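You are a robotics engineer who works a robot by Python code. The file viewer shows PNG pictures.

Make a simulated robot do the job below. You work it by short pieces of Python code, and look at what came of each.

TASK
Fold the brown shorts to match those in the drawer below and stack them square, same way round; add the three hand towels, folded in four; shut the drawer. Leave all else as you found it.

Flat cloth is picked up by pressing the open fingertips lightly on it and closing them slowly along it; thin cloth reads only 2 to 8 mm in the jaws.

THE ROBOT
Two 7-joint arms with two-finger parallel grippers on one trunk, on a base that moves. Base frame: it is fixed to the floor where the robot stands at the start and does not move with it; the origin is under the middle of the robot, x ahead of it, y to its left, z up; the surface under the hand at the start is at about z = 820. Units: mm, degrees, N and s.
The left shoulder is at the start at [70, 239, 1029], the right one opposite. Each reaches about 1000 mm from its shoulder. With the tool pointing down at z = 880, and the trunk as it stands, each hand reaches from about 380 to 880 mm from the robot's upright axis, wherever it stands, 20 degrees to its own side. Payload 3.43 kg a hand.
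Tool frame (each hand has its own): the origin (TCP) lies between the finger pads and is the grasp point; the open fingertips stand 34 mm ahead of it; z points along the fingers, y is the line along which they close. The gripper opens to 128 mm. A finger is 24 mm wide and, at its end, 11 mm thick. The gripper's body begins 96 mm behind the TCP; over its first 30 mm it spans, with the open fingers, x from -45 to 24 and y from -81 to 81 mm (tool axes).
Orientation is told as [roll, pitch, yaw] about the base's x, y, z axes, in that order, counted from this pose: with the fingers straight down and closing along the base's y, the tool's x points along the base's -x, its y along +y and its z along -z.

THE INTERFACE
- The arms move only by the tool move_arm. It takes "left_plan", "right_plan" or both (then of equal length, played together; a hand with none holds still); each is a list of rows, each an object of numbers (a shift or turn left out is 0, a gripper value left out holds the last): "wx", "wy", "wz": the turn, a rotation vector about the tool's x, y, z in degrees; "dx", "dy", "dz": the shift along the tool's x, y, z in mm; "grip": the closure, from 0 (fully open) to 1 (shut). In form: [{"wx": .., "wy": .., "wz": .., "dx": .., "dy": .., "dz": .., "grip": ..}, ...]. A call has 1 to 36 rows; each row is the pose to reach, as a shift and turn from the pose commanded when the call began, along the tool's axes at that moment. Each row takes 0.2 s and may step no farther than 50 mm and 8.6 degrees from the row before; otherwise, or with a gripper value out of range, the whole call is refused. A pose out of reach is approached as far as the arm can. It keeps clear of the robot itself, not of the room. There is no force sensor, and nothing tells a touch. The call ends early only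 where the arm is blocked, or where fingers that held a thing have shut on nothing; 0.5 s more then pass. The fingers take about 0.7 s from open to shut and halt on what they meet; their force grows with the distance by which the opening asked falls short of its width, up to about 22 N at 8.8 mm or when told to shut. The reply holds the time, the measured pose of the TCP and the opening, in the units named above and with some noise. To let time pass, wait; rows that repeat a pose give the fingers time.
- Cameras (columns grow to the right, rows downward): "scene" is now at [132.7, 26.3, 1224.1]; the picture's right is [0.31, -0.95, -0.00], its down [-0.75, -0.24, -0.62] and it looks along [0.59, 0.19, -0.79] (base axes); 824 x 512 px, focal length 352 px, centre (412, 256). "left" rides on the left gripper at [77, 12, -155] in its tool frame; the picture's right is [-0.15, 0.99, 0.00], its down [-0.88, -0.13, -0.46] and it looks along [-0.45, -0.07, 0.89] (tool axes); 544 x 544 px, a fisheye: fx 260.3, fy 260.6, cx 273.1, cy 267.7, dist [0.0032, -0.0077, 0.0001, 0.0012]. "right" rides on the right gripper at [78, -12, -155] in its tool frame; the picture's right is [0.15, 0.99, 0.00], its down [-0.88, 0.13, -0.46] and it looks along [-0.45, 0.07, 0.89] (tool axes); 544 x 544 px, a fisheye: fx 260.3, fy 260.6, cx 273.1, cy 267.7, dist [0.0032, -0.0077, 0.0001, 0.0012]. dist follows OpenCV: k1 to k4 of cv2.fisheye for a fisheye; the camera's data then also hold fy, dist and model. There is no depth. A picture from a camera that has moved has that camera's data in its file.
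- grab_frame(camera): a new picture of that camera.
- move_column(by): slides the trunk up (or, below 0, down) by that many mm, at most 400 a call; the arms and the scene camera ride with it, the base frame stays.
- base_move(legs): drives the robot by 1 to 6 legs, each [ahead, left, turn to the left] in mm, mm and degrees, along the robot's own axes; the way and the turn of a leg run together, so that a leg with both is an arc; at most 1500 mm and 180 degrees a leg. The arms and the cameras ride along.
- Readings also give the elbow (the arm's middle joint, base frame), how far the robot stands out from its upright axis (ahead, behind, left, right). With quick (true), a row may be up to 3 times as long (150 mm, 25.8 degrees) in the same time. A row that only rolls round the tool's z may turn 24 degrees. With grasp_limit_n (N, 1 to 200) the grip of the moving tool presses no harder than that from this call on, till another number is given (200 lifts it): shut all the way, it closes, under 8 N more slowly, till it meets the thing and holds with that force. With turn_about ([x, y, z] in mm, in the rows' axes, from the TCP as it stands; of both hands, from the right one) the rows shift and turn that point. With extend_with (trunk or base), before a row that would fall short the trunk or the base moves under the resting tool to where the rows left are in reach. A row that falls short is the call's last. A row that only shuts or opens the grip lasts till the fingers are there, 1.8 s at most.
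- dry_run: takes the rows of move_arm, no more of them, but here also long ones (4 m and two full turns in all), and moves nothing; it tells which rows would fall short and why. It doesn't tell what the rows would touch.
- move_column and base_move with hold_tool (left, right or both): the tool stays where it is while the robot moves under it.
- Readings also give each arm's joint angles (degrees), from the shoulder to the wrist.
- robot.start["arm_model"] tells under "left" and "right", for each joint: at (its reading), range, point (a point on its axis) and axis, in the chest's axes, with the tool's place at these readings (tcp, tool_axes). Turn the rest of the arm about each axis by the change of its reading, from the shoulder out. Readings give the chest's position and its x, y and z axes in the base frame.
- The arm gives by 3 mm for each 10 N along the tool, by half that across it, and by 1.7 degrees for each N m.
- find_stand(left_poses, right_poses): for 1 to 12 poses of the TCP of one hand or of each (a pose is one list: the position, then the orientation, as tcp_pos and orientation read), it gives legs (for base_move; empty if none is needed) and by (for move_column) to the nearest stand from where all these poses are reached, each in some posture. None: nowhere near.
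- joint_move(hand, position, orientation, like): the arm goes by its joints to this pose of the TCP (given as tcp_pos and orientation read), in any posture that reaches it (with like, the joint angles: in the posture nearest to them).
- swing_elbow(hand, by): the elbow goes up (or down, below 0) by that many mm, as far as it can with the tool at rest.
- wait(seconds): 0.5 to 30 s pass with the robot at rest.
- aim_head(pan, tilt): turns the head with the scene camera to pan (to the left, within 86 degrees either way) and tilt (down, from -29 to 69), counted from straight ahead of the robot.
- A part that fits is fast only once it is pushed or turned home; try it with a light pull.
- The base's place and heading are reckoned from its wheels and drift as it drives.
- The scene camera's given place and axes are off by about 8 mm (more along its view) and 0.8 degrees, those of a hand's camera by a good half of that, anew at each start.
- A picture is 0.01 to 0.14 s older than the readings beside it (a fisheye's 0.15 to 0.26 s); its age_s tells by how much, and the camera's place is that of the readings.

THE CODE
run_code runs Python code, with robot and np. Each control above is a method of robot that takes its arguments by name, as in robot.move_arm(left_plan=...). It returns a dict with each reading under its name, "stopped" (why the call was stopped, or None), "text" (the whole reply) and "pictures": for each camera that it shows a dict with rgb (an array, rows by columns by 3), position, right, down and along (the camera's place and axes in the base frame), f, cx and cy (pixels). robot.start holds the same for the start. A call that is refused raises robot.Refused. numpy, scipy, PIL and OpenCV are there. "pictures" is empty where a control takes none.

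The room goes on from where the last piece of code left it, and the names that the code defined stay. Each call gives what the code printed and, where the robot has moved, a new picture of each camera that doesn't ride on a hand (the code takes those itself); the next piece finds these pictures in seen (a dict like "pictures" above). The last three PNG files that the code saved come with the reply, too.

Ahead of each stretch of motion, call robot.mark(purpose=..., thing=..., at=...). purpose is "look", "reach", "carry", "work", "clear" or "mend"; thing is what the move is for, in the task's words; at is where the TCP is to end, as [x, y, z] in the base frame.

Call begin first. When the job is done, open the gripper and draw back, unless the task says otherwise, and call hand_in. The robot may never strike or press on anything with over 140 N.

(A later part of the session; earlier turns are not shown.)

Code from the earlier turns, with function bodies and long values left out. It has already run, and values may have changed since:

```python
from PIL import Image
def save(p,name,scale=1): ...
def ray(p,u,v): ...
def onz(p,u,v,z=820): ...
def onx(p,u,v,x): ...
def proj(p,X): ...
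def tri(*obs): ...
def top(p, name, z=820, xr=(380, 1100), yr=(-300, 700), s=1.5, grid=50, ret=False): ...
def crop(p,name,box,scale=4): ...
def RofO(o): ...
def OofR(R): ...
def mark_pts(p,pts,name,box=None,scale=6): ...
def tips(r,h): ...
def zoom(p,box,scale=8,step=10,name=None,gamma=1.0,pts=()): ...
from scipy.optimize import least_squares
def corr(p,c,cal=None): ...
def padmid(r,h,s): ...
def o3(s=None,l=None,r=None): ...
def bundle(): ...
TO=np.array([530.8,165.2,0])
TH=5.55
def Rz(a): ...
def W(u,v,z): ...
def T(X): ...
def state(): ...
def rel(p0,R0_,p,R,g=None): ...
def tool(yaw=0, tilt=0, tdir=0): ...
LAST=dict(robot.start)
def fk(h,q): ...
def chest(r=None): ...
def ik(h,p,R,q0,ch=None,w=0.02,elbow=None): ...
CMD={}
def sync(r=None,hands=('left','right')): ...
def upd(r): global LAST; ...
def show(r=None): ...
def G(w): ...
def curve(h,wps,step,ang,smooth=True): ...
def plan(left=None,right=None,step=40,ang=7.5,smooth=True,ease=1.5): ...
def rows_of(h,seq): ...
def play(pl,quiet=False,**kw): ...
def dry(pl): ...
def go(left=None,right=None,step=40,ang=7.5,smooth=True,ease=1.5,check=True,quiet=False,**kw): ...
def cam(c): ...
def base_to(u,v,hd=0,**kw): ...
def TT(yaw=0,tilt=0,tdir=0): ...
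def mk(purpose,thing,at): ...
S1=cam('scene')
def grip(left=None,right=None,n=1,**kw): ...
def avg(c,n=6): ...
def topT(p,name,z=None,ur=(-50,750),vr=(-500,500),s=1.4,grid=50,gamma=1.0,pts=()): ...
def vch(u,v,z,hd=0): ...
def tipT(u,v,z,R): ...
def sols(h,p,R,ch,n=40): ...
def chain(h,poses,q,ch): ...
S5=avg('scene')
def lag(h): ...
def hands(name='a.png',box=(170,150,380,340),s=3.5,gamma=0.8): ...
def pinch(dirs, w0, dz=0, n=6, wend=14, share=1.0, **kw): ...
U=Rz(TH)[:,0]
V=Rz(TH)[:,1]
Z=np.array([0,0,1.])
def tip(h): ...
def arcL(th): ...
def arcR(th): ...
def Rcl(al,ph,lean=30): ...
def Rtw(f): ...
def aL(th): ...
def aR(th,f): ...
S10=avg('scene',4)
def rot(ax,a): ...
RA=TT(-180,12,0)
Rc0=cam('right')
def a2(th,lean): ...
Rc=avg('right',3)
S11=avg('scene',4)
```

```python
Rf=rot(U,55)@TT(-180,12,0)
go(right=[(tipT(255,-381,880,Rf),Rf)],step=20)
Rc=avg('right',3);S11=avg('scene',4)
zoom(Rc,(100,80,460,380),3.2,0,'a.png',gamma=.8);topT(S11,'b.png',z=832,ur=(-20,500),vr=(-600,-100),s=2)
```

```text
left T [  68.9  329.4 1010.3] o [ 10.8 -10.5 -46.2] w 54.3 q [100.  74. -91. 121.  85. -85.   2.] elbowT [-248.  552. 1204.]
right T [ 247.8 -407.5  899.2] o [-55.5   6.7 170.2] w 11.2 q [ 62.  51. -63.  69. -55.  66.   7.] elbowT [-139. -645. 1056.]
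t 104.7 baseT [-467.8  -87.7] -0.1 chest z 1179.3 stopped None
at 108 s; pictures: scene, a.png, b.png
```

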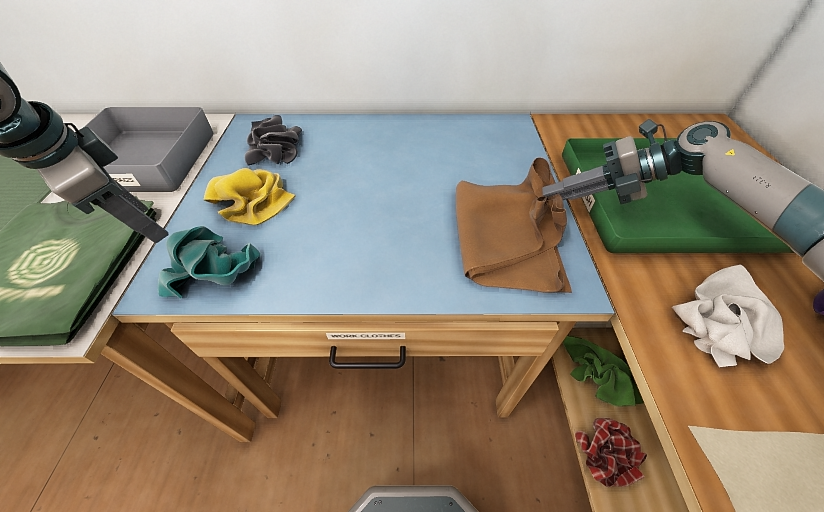

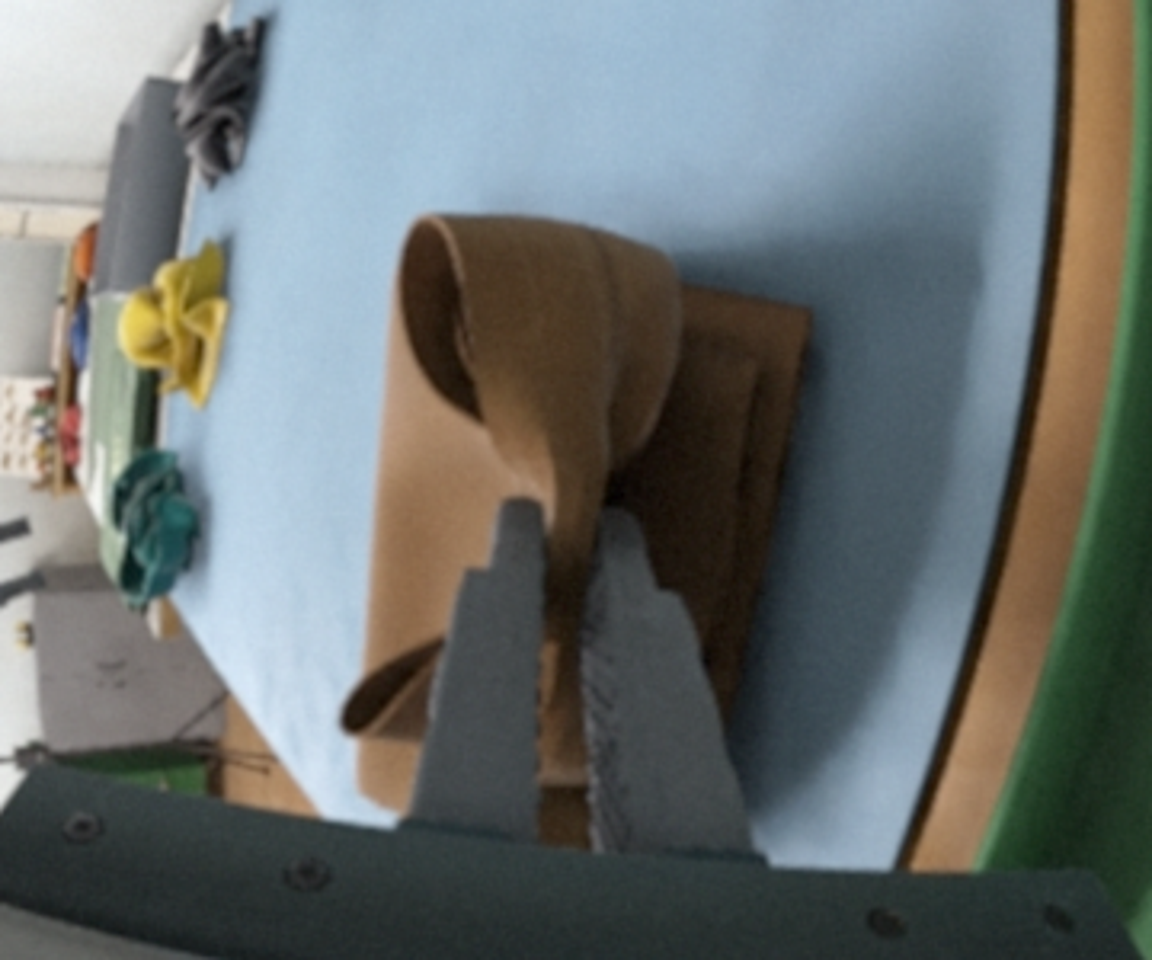

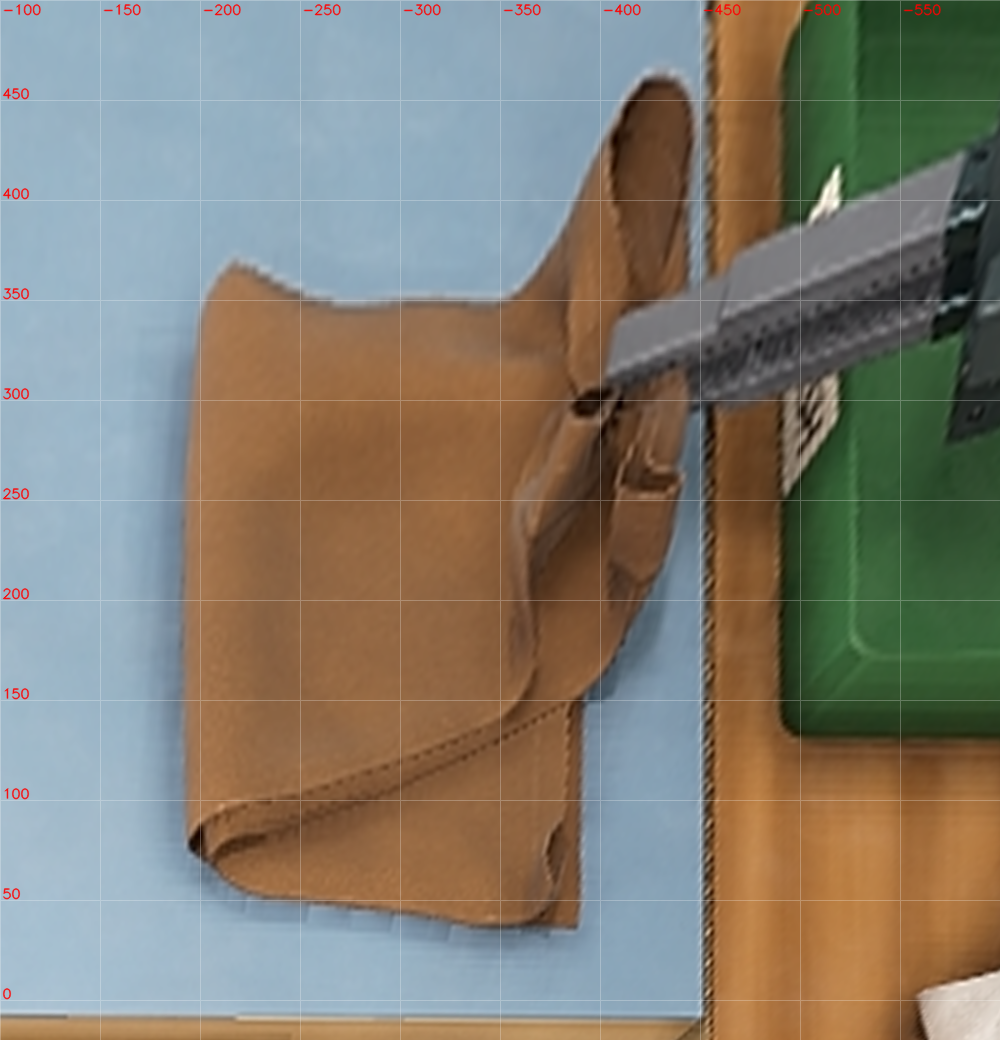

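```python
mk('clear','brown shorts',W(230,-470,1010))
go(right=[(tipT(255,-391,879,Rf),Rf,1.0),(tipT(255,-394,884,Rf),Rf,G(46)),(tipT(255,-445,892,Rf),Rf,G(60)),(tipT(250,-480,925,Rf),rot(U,48)@TT(-175,12,0),G(64))],step=20)
Rc=avg('right',3);S11=avg('scene',4)
zoom(Rc,(100,80,460,380),3.2,0,'a.png',gamma=.8);topT(S11,'b.png',z=832,ur=(-20,500),vr=(-600,-100),s=2)
```

```text
left T [  68.8  329.1 1010.4] o [ 10.8 -10.5 -46.2] w 54.3 q [100.  74. -91. 121.  85. -85.   2.] elbowT [-248.  552. 1204.]
right T [ 242.  -507.1  943.7] o [-48.3  11.8 174.2] w 64.0 q [ 68.  55. -62.  62. -58.  77.  -1.] elbowT [-149. -666. 1094.]
t 110.6 baseT [-467.8  -87.7] -0.1 chest z 1179.3 stopped None
at 111 s; pictures: scene, a.png, b.png
```

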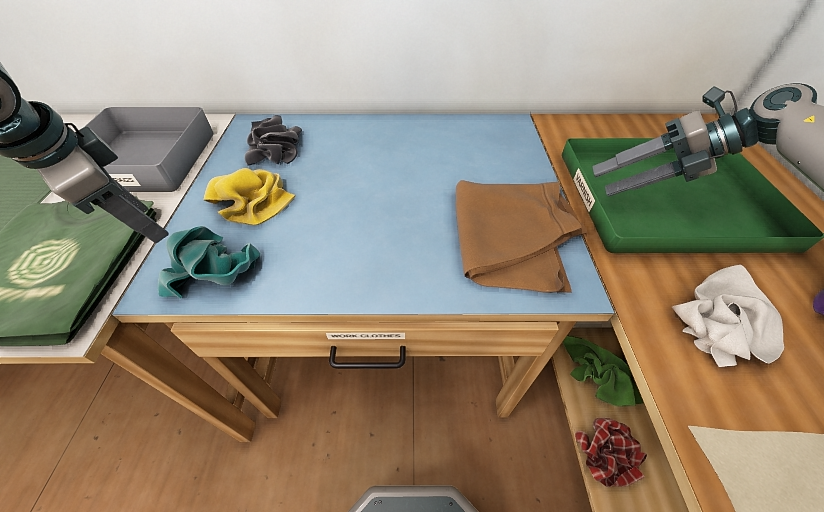

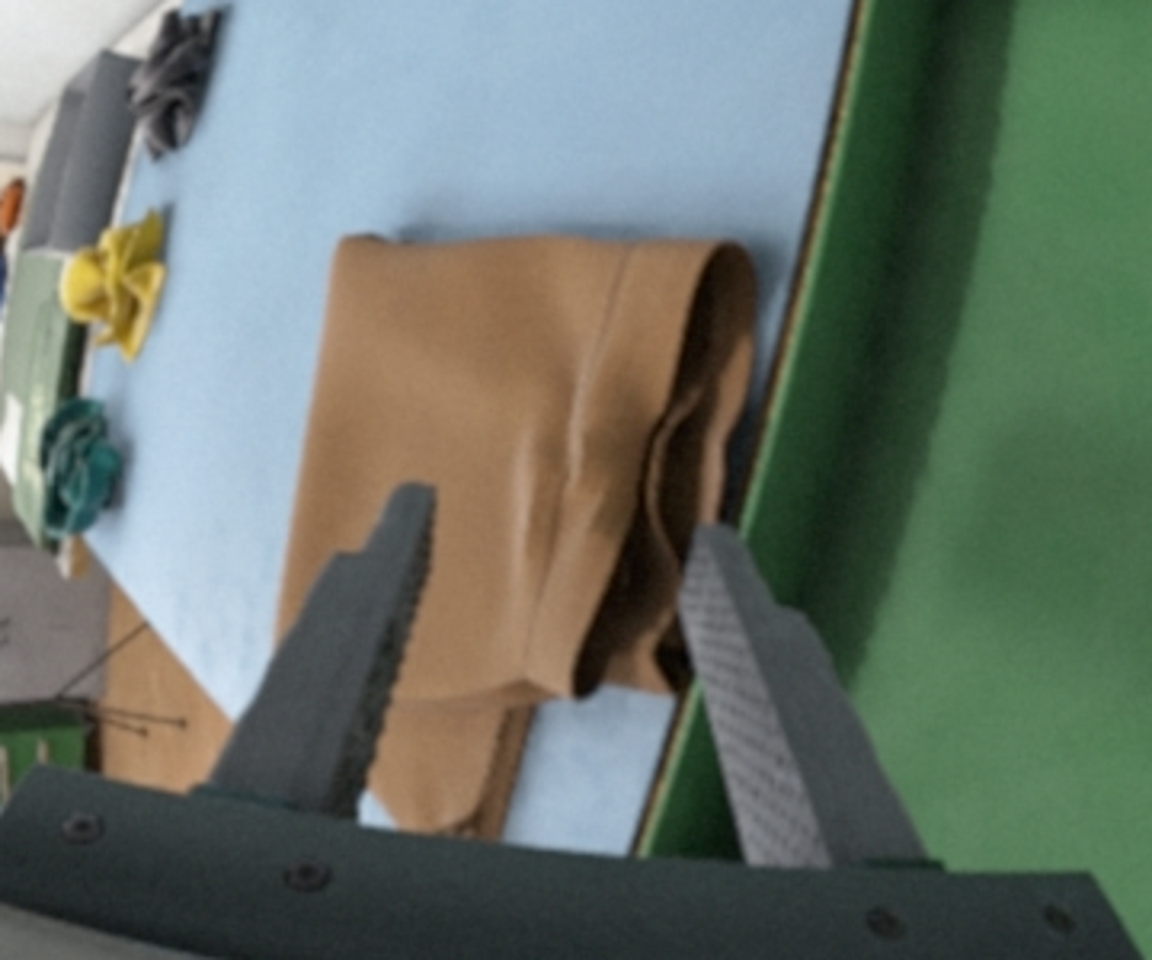

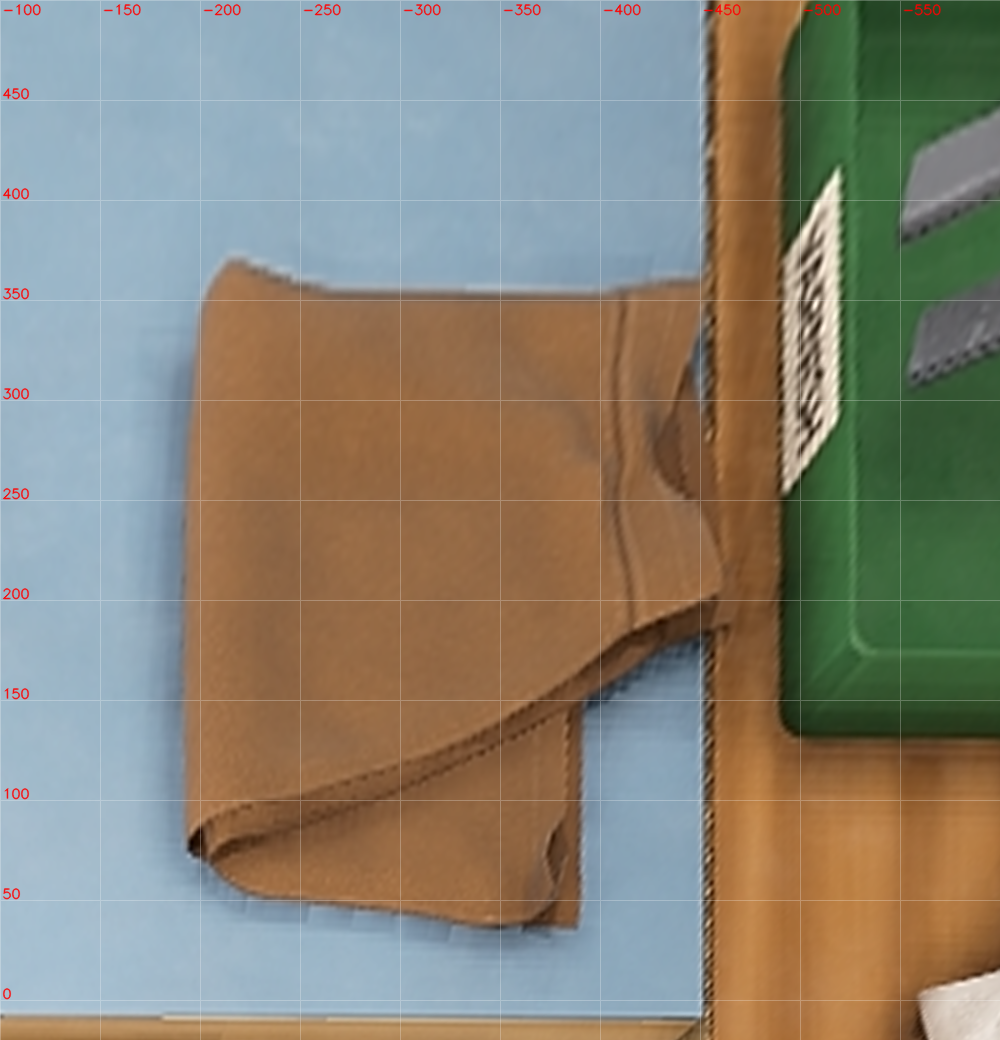

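```python
mk('clear','brown shorts',W(120,-400,1020))
go(right=[(W(200,-480,1000),rot(U,25)@TT(-160,15,0),G(64)),(W(120,-400,1020),TT(-130,20,0),G(50))],step=45,quiet=True)
mk('reach','drawer handle',W(-67,-3,729))
base_to(-830,-50,0)
S12=avg('scene',4)
pts=[W(0,459,820),W(0,-459,820)]
a=zoom(S12,(180,170,260,220),6,10,pts=pts);b=zoom(S12,(350,190,440,240),6,10,pts=[W(-53,67,714),W(-53,-73,714)]);c=zoom(S12,(540,170,600,220),6,10,pts=pts)
Image.fromarray(np.hstack([a,b,c])).save('a.png')
```

```text
left T [-280.   367.1 1010.9] o [ 10.9 -10.6 -46.5] w 54.3 q [100.  74. -91. 121.  85. -85.   2.] elbowT [-594.  592. 1204.]
right T [-234.3 -362.2 1021.3] o [  15.9   12.6 -128.5] w 50.2 q [  88.   58.  -76.  120. -103.   91.   10.] elbowT [-503. -638. 1177.]
t 116.2 baseT [-816.8  -44.4] -0.6 chest z 1178.9 stopped None
at 116 s; pictures: scene, a.png
```

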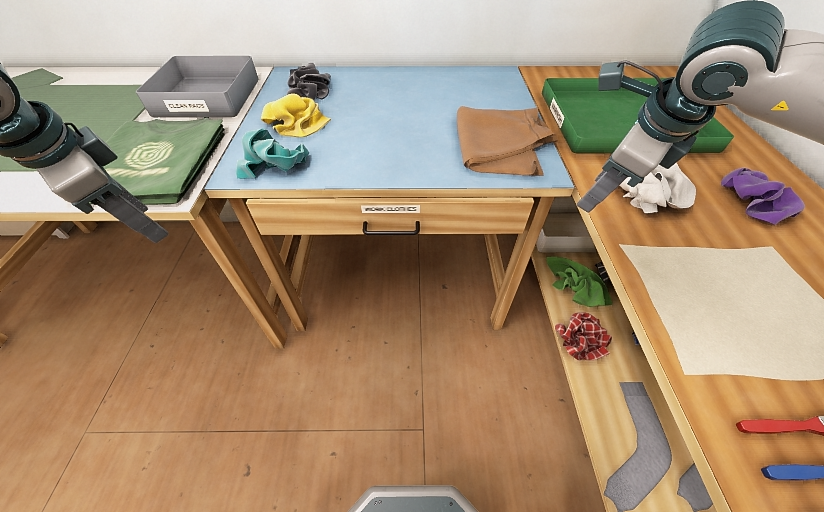

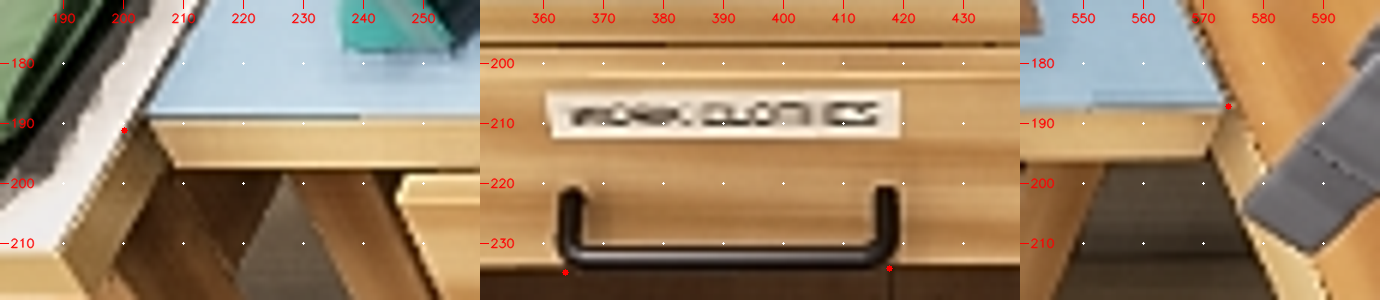

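```python
from scipy.ndimage import map_coordinates
ZT=820.;HW=452.;DEP=706.
def relocate(p,apply=True,verbose=True):
    global TO,TH
    im=np.asarray(p['rgb'],float);bl=(im[...,2]-im[...,0])/(im.sum(-1)/3+20)
    E=[]
    specs=[('f',[(0,v) for v in np.arange(-420,421,20)],(1,0)),('l',[(u,HW) for u in np.arange(30,680,20)],(0,-1)),('r',[(u,-HW) for u in np.arange(30,680,20)],(0,1)),('b',[(DEP,v) for v in np.arange(-420,421,20)],(-1,0))]
    s=np.arange(-30,30.1,0.5)
    for nm,ps,n in specs:
        for u,v in ps:
            Xs=np.array([W(u+n[0]*t,v+n[1]*t,ZT) for t in s]);uv=proj(p,Xs)
            if np.any(np.isnan(uv)) or uv.min()<2 or uv[:,0].max()>821 or uv[:,1].max()>509: continue
            val=map_coordinates(bl,[uv[:,1],uv[:,0]],order=1)
            hi=np.median(val[-20:]);lo=np.median(val[:20])
            if hi<0.12 or lo>0.03: continue
            th=hi-min(hi-lo,0.3)/2;k=np.where(val<th)[0]
            if len(k)==0 or k[-1]>len(s)-12: continue
            E.append((nm,T(Xs[k[-1]])))
    if len(E)<10: print('too few edges');return
    def f(x):
        r=[]
        for nm,Y in E:
            y=(Y-[x[0],x[1],0])@Rz(x[2]);r.append({'f':y[0],'b':(y[0]-DEP-x[4])*0.4,'l':y[1]-HW-x[3],'r':y[1]+HW+x[3]}[nm])
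        return np.r_[r,x[3]*0.5,x[4]*0.2]
    so=least_squares(f,np.zeros(5),loss='cauchy',f_scale=1.5);x=so.x
    if verbose: print('table shift',x.round(2),{k:sum(1 for e in E if e[0]==k) for k in'flrb'},'med',round(np.median(np.abs(so.fun)),2))
    if apply: TO=W(x[0],x[1],0);TH=TH+x[2];globals().update(U=Rz(TH)[:,0],V=Rz(TH)[:,1])
    return x
relocate(S1,False);relocate(S5,False);relocate(S10,False);relocate(S12)
print([T(onz(S12,*uv,714)) for uv in[(364.3,232.8),(417.3,232.2)]],[T(onz(S12,*uv,714)) for uv in[(365,221.5),(417,221)]])
```

```text
table shift [-2.4 -0.4 -0.1  4.6  8.8] {'f': 39, 'l': 33, 'r': 7, 'b': 25} med 0.36
table shift [ 7.8 -3.8 -0.2  4.4 -0. ] {'f': 0, 'l': 32, 'r': 33, 'b': 41} med 0.38
table shift [ 1.5 -1.1 -0.3  4.   8.8] {'f': 43, 'l': 21, 'r': 33, 'b': 40} med 0.37
table shift [ 5.1 -0.3 -0.4  4.1  9. ] {'f': 43, 'l': 33, 'r': 22, 'b': 37} med 0.32
[array([-50.9,  66.1, 714. ]), array([-50. , -71.9, 714. ])] [array([ -9.2,  67.6, 714. ]), array([ -8.5, -71.8, 714. ])]
at 116 s; pictures: none, as the robot has not moved
```

```python
HW=456.;DEP=715.
RH=TT(-90,45,0)
mk('reach','drawer handle',W(-63,-3,729))
go(right=[(W(-160,-60,830),TT(-95,42,0),G(38)),(W(-98,-3,764),RH,G(36)),(W(-63,-3,729),RH,G(36))],step=38,ease=2.5,quiet=True)
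zoom(cam('right'),(180,120,430,400),3,20,'a.png')
grip(right=1);print(LAST['right_grip_width'],lag('right'))
assert LAST['right_grip_width']>6
mk('work','drawer',W(-430,-3,729))
go(right=[(W(-430,-3,729),)],step=28,ease=3);print(lag('right'))
S13=avg('scene',4);relocate(S13);topT(S13,'b.png',z=686,ur=(-400,200),vr=(-400,400),s=1.5)
```

```text
11.7 [ 1.1 -0.8 -0.6]
left T [-286.2  365.8 1009.8] o [ 10.8 -10.5 -46.2] w 54.3 q [100.  74. -91. 121.  85. -85.   2.] elbowT [-602.  588. 1204.]
right T [-425.    -2.9  728.8] o [ 45.3  -0.2 -90.1] w 11.7 q [  72.   -8. -131.  122. -154.  108.   54.] elbowT [-362. -209. 1029.]
t 126.3 baseT [-821.6  -49.8] -0.3 chest z 1178.6 stopped None
[ 5.   0.1 -0.2]
table shift [ 0.3  0.   0.   0.2 -0.3] {'f': 43, 'l': 33, 'r': 22, 'b': 38} med 0.37
at 126 s; pictures: scene, a.png, b.png
```

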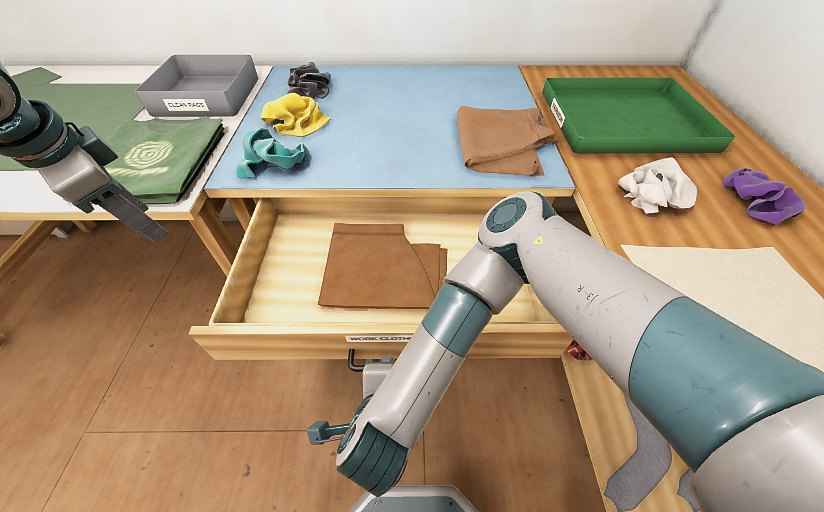

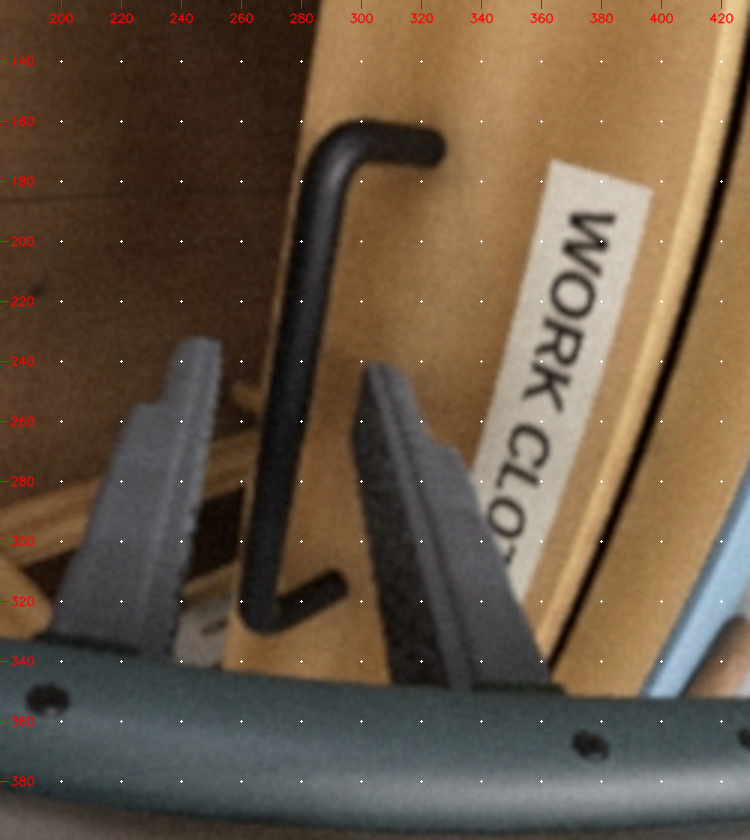

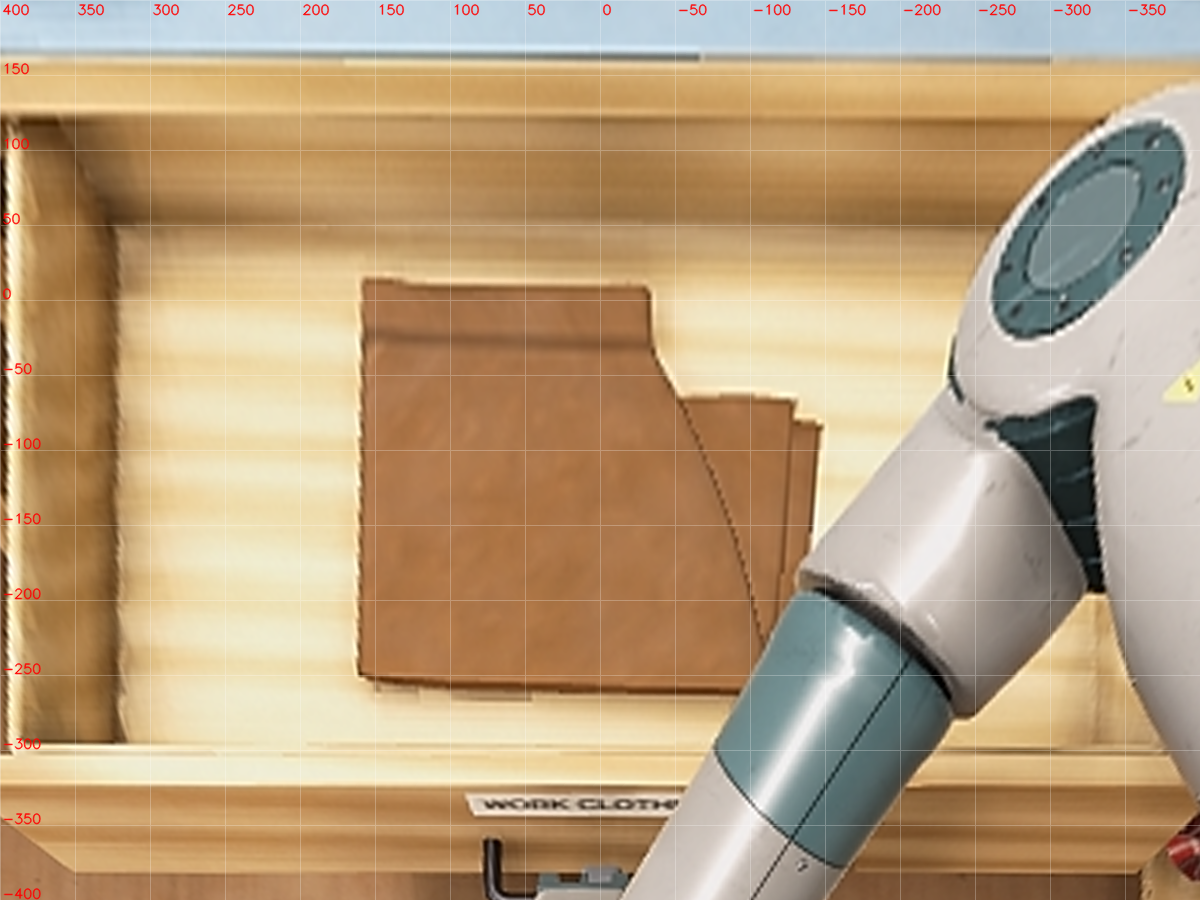

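```python
mk('clear','drawer handle',W(-330,-300,1000))
go(right=[(W(-427,-3,729),RH,G(40))],quiet=True)
go(right=[(W(-449,-3,751),RH,G(40)),(W(-440,-30,830),TT(-95,32,0),G(50)),(W(-330,-260,1000),TT(-150,18,0),G(76))],step=42)
mk('reach','brown shorts',W(40,-320,1000))
base_to(-460,-105,0)
S14=avg('scene',4);relocate(S14);topT(S14,'a.png',z=835,ur=(-20,500),vr=(-600,-100),s=2)
```

```text
left T [-286.8  365.8 1010. ] o [ 10.8 -10.5 -46.2] w 54.3 q [ 99.  74. -90. 120.  85. -86.   2.] elbowT [-603.  588. 1201.]
right T [-328.4 -260.9 1000. ] o [   8.9   15.5 -148.9] w 74.4 q [ 102.   49.  -96.  136. -100.   86.   58.] elbowT [-459. -597. 1240.]
t 131.0 baseT [-821.9  -49.6] -0.3 chest z 1177.7 stopped None
left T [  70.4  308.2 1009.6] o [ 10.8 -10.4 -46.2] w 54.3 q [ 99.  74. -90. 120.  85. -86.   2.] elbowT [-246.  531. 1201.]
right T [  29.1 -318.3  999.4] o [   8.9   15.5 -149. ] w 74.4 q [ 102.   49.  -96.  136. -100.   86.   58.] elbowT [-102. -654. 1240.]
t 134.0 baseT [-468.1 -113.3] -0.4 chest z 1177.7 stopped None
table shift [ 0.7 -3.9 -0.1  0.5  0.4] {'f': 43, 'l': 31, 'r': 23, 'b': 41} med 0.33
at 134 s; pictures: scene, a.png
```

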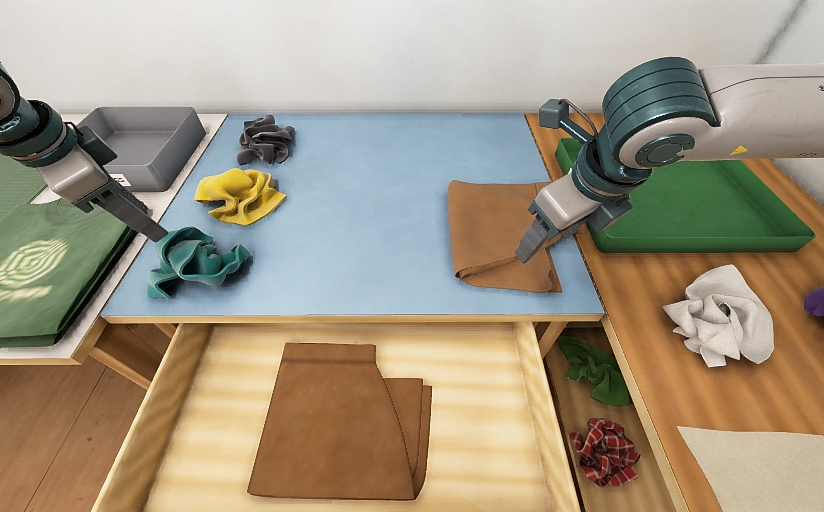

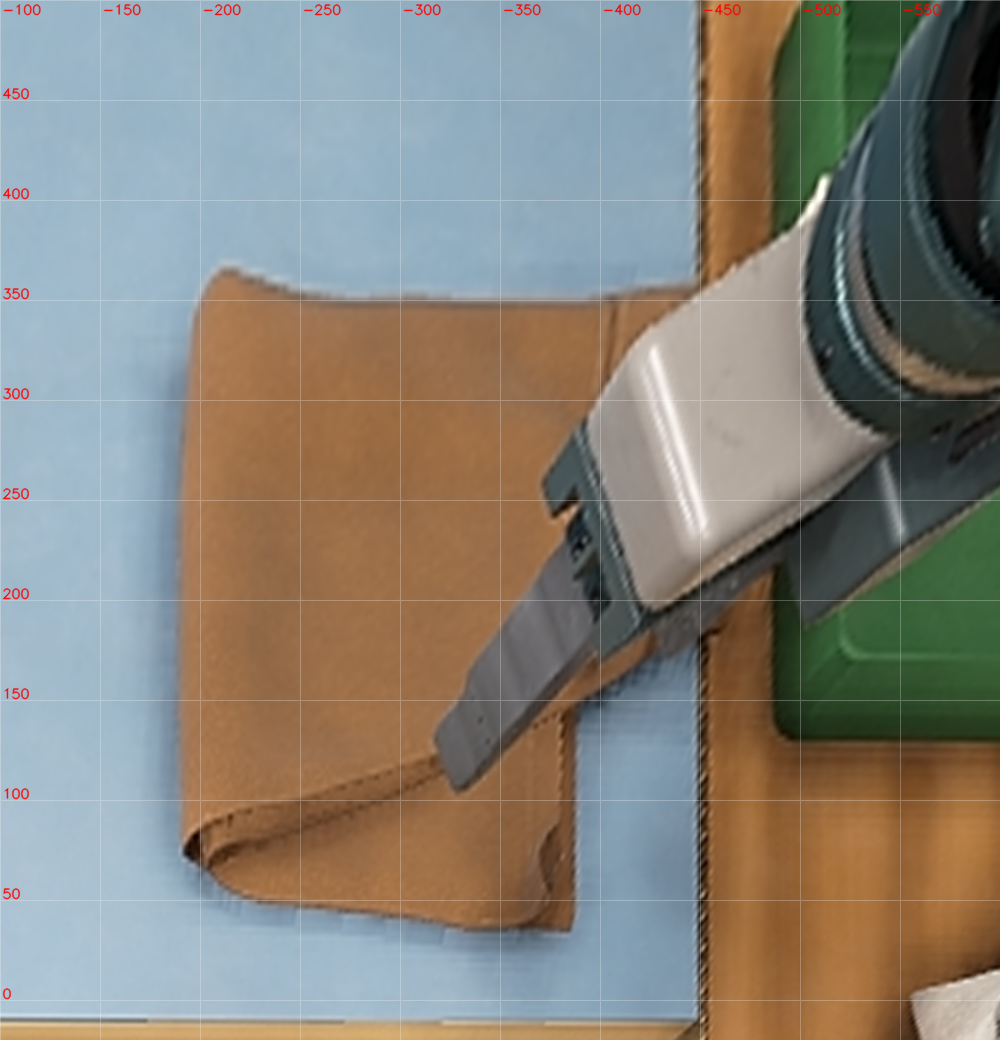

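```python
RA=rot(U,-4)@TT(-180,17,0);RB=rot(U,-4)@TT(-180,20,0)
mk('reach','brown shorts',tipT(312,-222,830,RA))
lw=[(W(200,80,1010),TT(-115,15,0),G(64)),(tipT(312,-222,880,RA),RA,G(72))];rw=[(W(70,-260,960),TT(-170,20,0),G(72)),(tipT(120,-219,880,RB),RB,G(72))]
pl=plan(left=lw,right=rw,step=42);ok=dry(pl);print(ok,len(pl['left']))
if ok:
    print(dry(plan(left=lw+[(tipT(312,-255,829,RA),)],right=rw+[(tipT(120,-252,829,RB),)])))
    play(pl)
    Lc=avg('left',3);Rc=avg('right',3)
    gp=[W(312,-193,835),W(120,-190,835),W(350,-250,835)]
    Image.fromarray(np.hstack([zoom(Lc,(150,100,400,340),3,20,pts=gp,gamma=.8),zoom(Rc,(150,100,400,340),3,20,pts=gp,gamma=.8)])).save('a.png')
```

```text
True 20
True
left T [ 301.7 -220.1  913.1] o [   4.1   16.9 -178.9] w 72.5 q [  90.   -4.  -96.   55.   80.  -73. -118.] elbowT [  27.   67. 1170.]
right T [ 107.3 -216.3  912.1] o [   4.    19.9 -178.3] w 71.5 q [  91.   30.  -98.  120. -113.   87.   90.] elbowT [ -14. -535. 1179.]
t 139.5 baseT [-468.6 -110.3] -0.3 chest z 1175.9 stopped None
at 139 s; pictures: scene, a.png
```

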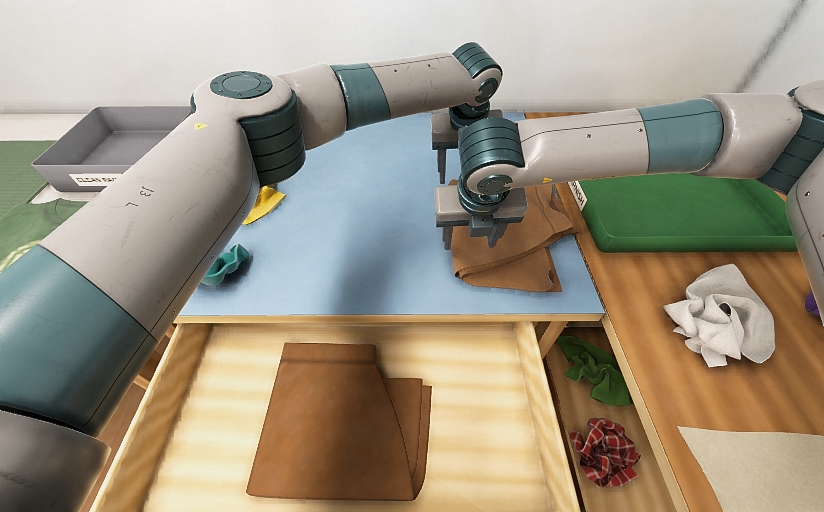

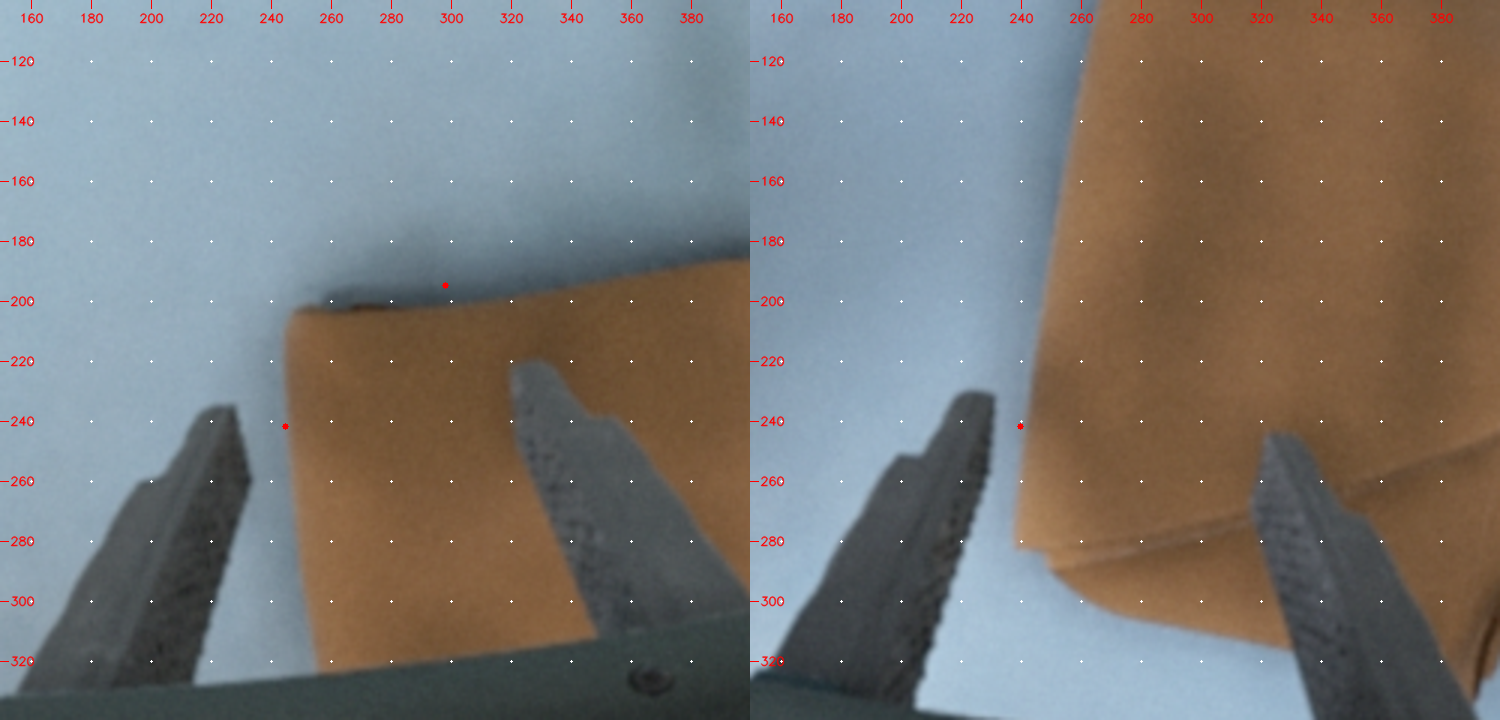

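```python
go(left=[(tipT(312,-225,829,RA),)],right=[(tipT(121,-223,829,RB),)],step=18,quiet=True);print(lag('left'),lag('right'))
dz=float(np.clip(min(lag('left')[2],lag('right')[2])-2,-2,2))
pinch({'left':-V,'right':-V},72,dz=dz,n=7,wend=20);show();hands('a.png',(150,100,400,340),3)
mk('carry','brown shorts',tipT(120,-265,900,RB))
go(left=[(CMD['left'][0]+70*Z-12*V,)],right=[(CMD['right'][0]+70*Z-12*V,)],step=22);hands('b.png',(100,60,450,380),2.2)
```

```text
[-0.4  0.6  1.6] [-1.2  0.7  1.3]
left T [ 300.7 -255.3  863.5] o [   4.2   16.8 -178.6] w 11.7 q [  85.  -11.  -97.   45.   78.  -70. -120.] elbowT [  16.   20. 1138.]
right T [ 109.  -252.1  864.2] o [   4.    20.3 -178.7] w 14.3 q [  87.   34. -102.  120. -120.   83.   89.] elbowT [ -30. -564. 1153.]
t 143.7 baseT [-468.6 -110.2] -0.3 chest z 1176.9 stopped None
left T [ 301.8 -268.2  931.5] o [   4.3   16.7 -178.7] w 11.4 q [  91.  -12.  -96.   45.   82.  -74. -121.] elbowT [  15.   12. 1179.]
right T [ 109.  -265.8  930.7] o [   4.2   19.8 -178.6] w 13.0 q [  94.   37.  -99.  122. -111.   86.   86.] elbowT [ -39. -579. 1196.]
t 148.6 baseT [-468.6 -110.3] -0.3 chest z 1176.1 stopped None
at 149 s; pictures: scene, a.png, b.png
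```

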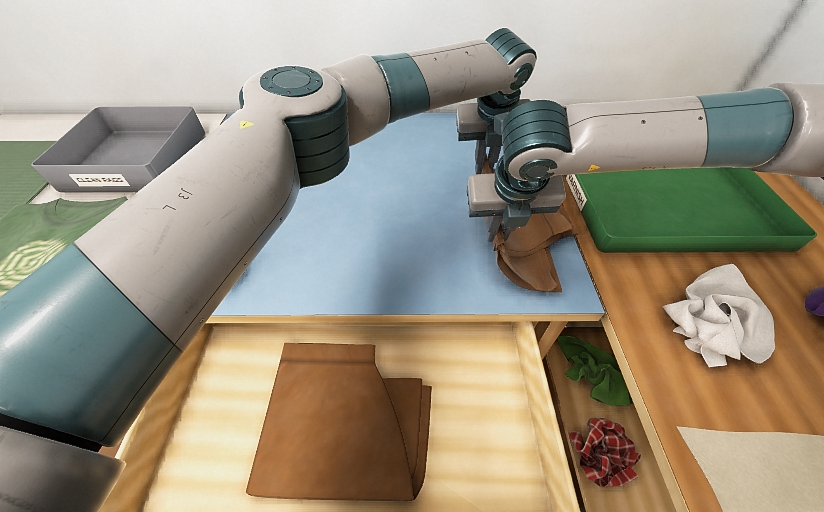

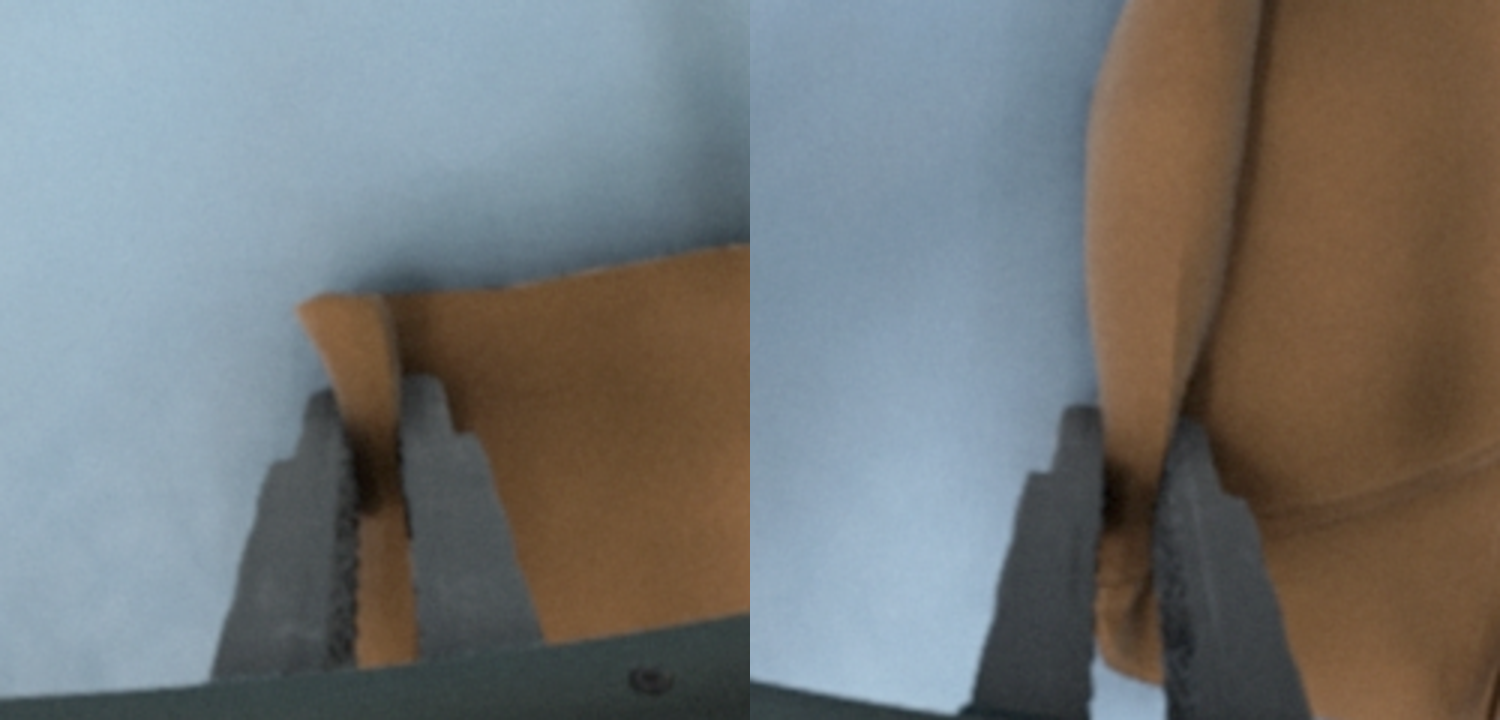

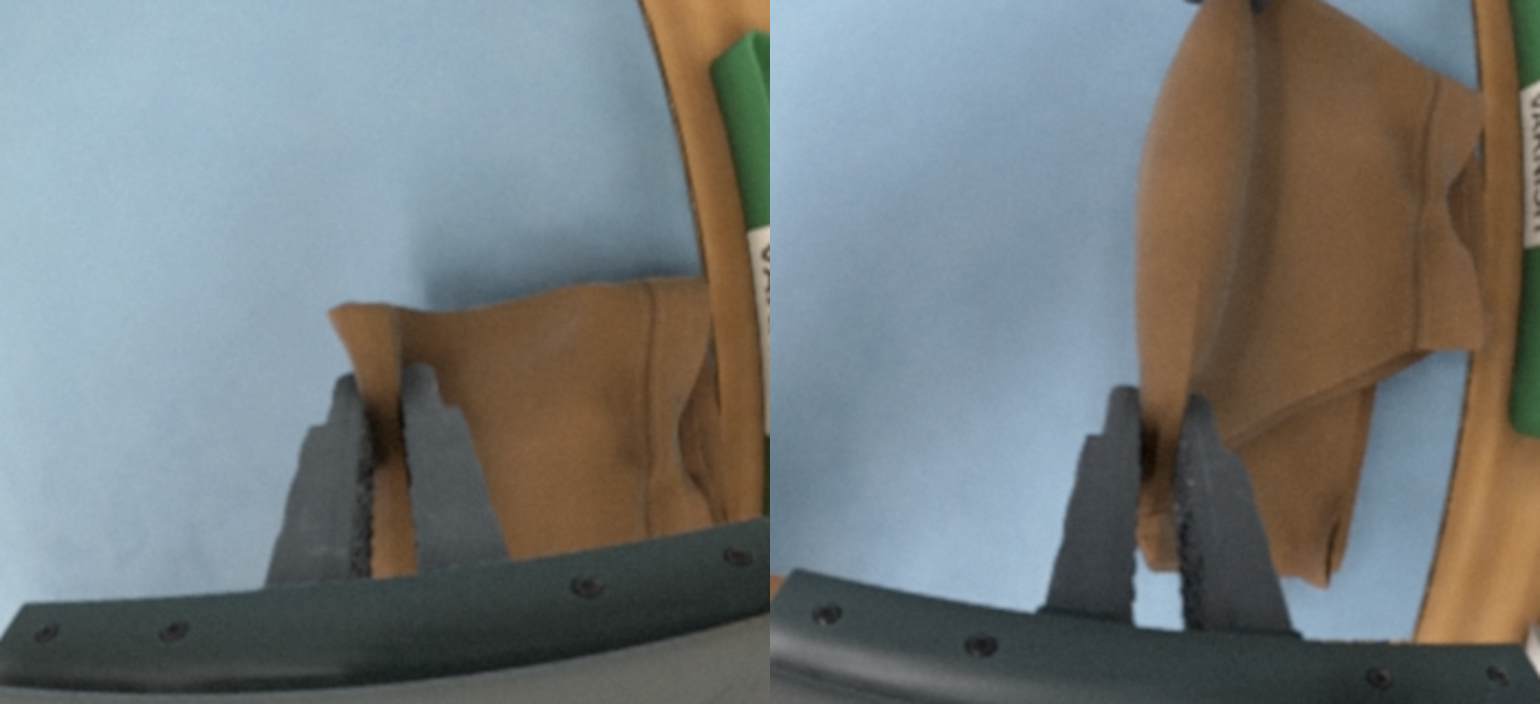

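```python
C0=(tip('left')+tip('right'))/2;offs={h:tip(h)-C0 for h in CMD};Rg={h:CMD[h][1] for h in CMD};print(C0,offs)
def both(c,a,pitch=0):
    o={}
    for h in offs:
        R=rot(V,-pitch)@Rz(a)@Rg[h];t=np.array(c)+Rz(a)@offs[h];o[h]=(tipT(*t,R),R)
    return o
ks=[both((222,-295,965),5),both((240,-280,1025),25),both((270,-190,1045),60),both((290,-88,1045),90)]
pl=plan(left=[k['left'] for k in ks],right=[k['right'] for k in ks],step=32,ang=6);ok=dry(pl);print(ok,len(pl['left']))
if ok:
    mk('carry','brown shorts',W(120,25,1078))
    play(pl)
    S15=avg('scene',3);save(S15,'a.png',1.6)
    base_to(-640,0,0)
    S16=avg('scene',3);relocate(S16);zoom(S16,(260,40,560,300),4,10,'b.png',gamma=.8)
```

```text
[ 216.5 -269.5  898.3] {'left': array([95.5, -1. ,  0. ]), 'right': array([-95.5,   1. ,   0. ])}
True 19
left T [ 288.7   -1.9 1078.2] o [  3.9  16.9 -88.9] w 10.7 q [ 103.    8.  -95.   56.   88. -105.  -43.] elbowT [  21.  160. 1273.]
right T [ 285.9 -194.4 1077.3] o [  4.3  20.3 -88.8] w 11.2 q [ 97.  22. -83.  66. -76.  84. -46.] elbowT [   4. -483. 1235.]
t 153.8 baseT [-468.6 -110.3] -0.3 chest z 1177.9 stopped None
left T [ 117.7  112.5 1078.3] o [  4.   16.9 -88.5] w 10.7 q [ 103.    8.  -95.   57.   88. -105.  -43.] elbowT [-151.  272. 1273.]
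right T [ 116.3  -80.2 1077.8] o [  4.3  20.  -88. ] w 11.2 q [ 98.  22. -83.  66. -76.  84. -46.] elbowT [-163. -370. 1235.]
t 158.7 baseT [-639.8   -0.1] 0.4 chest z 1177.9 stopped None
table shift [-0.5  0.  -0.   0.2  0.2] {'f': 43, 'l': 33, 'r': 33, 'b': 34} med 0.48
at 160 s; pictures: scene, a.png, b.png
```

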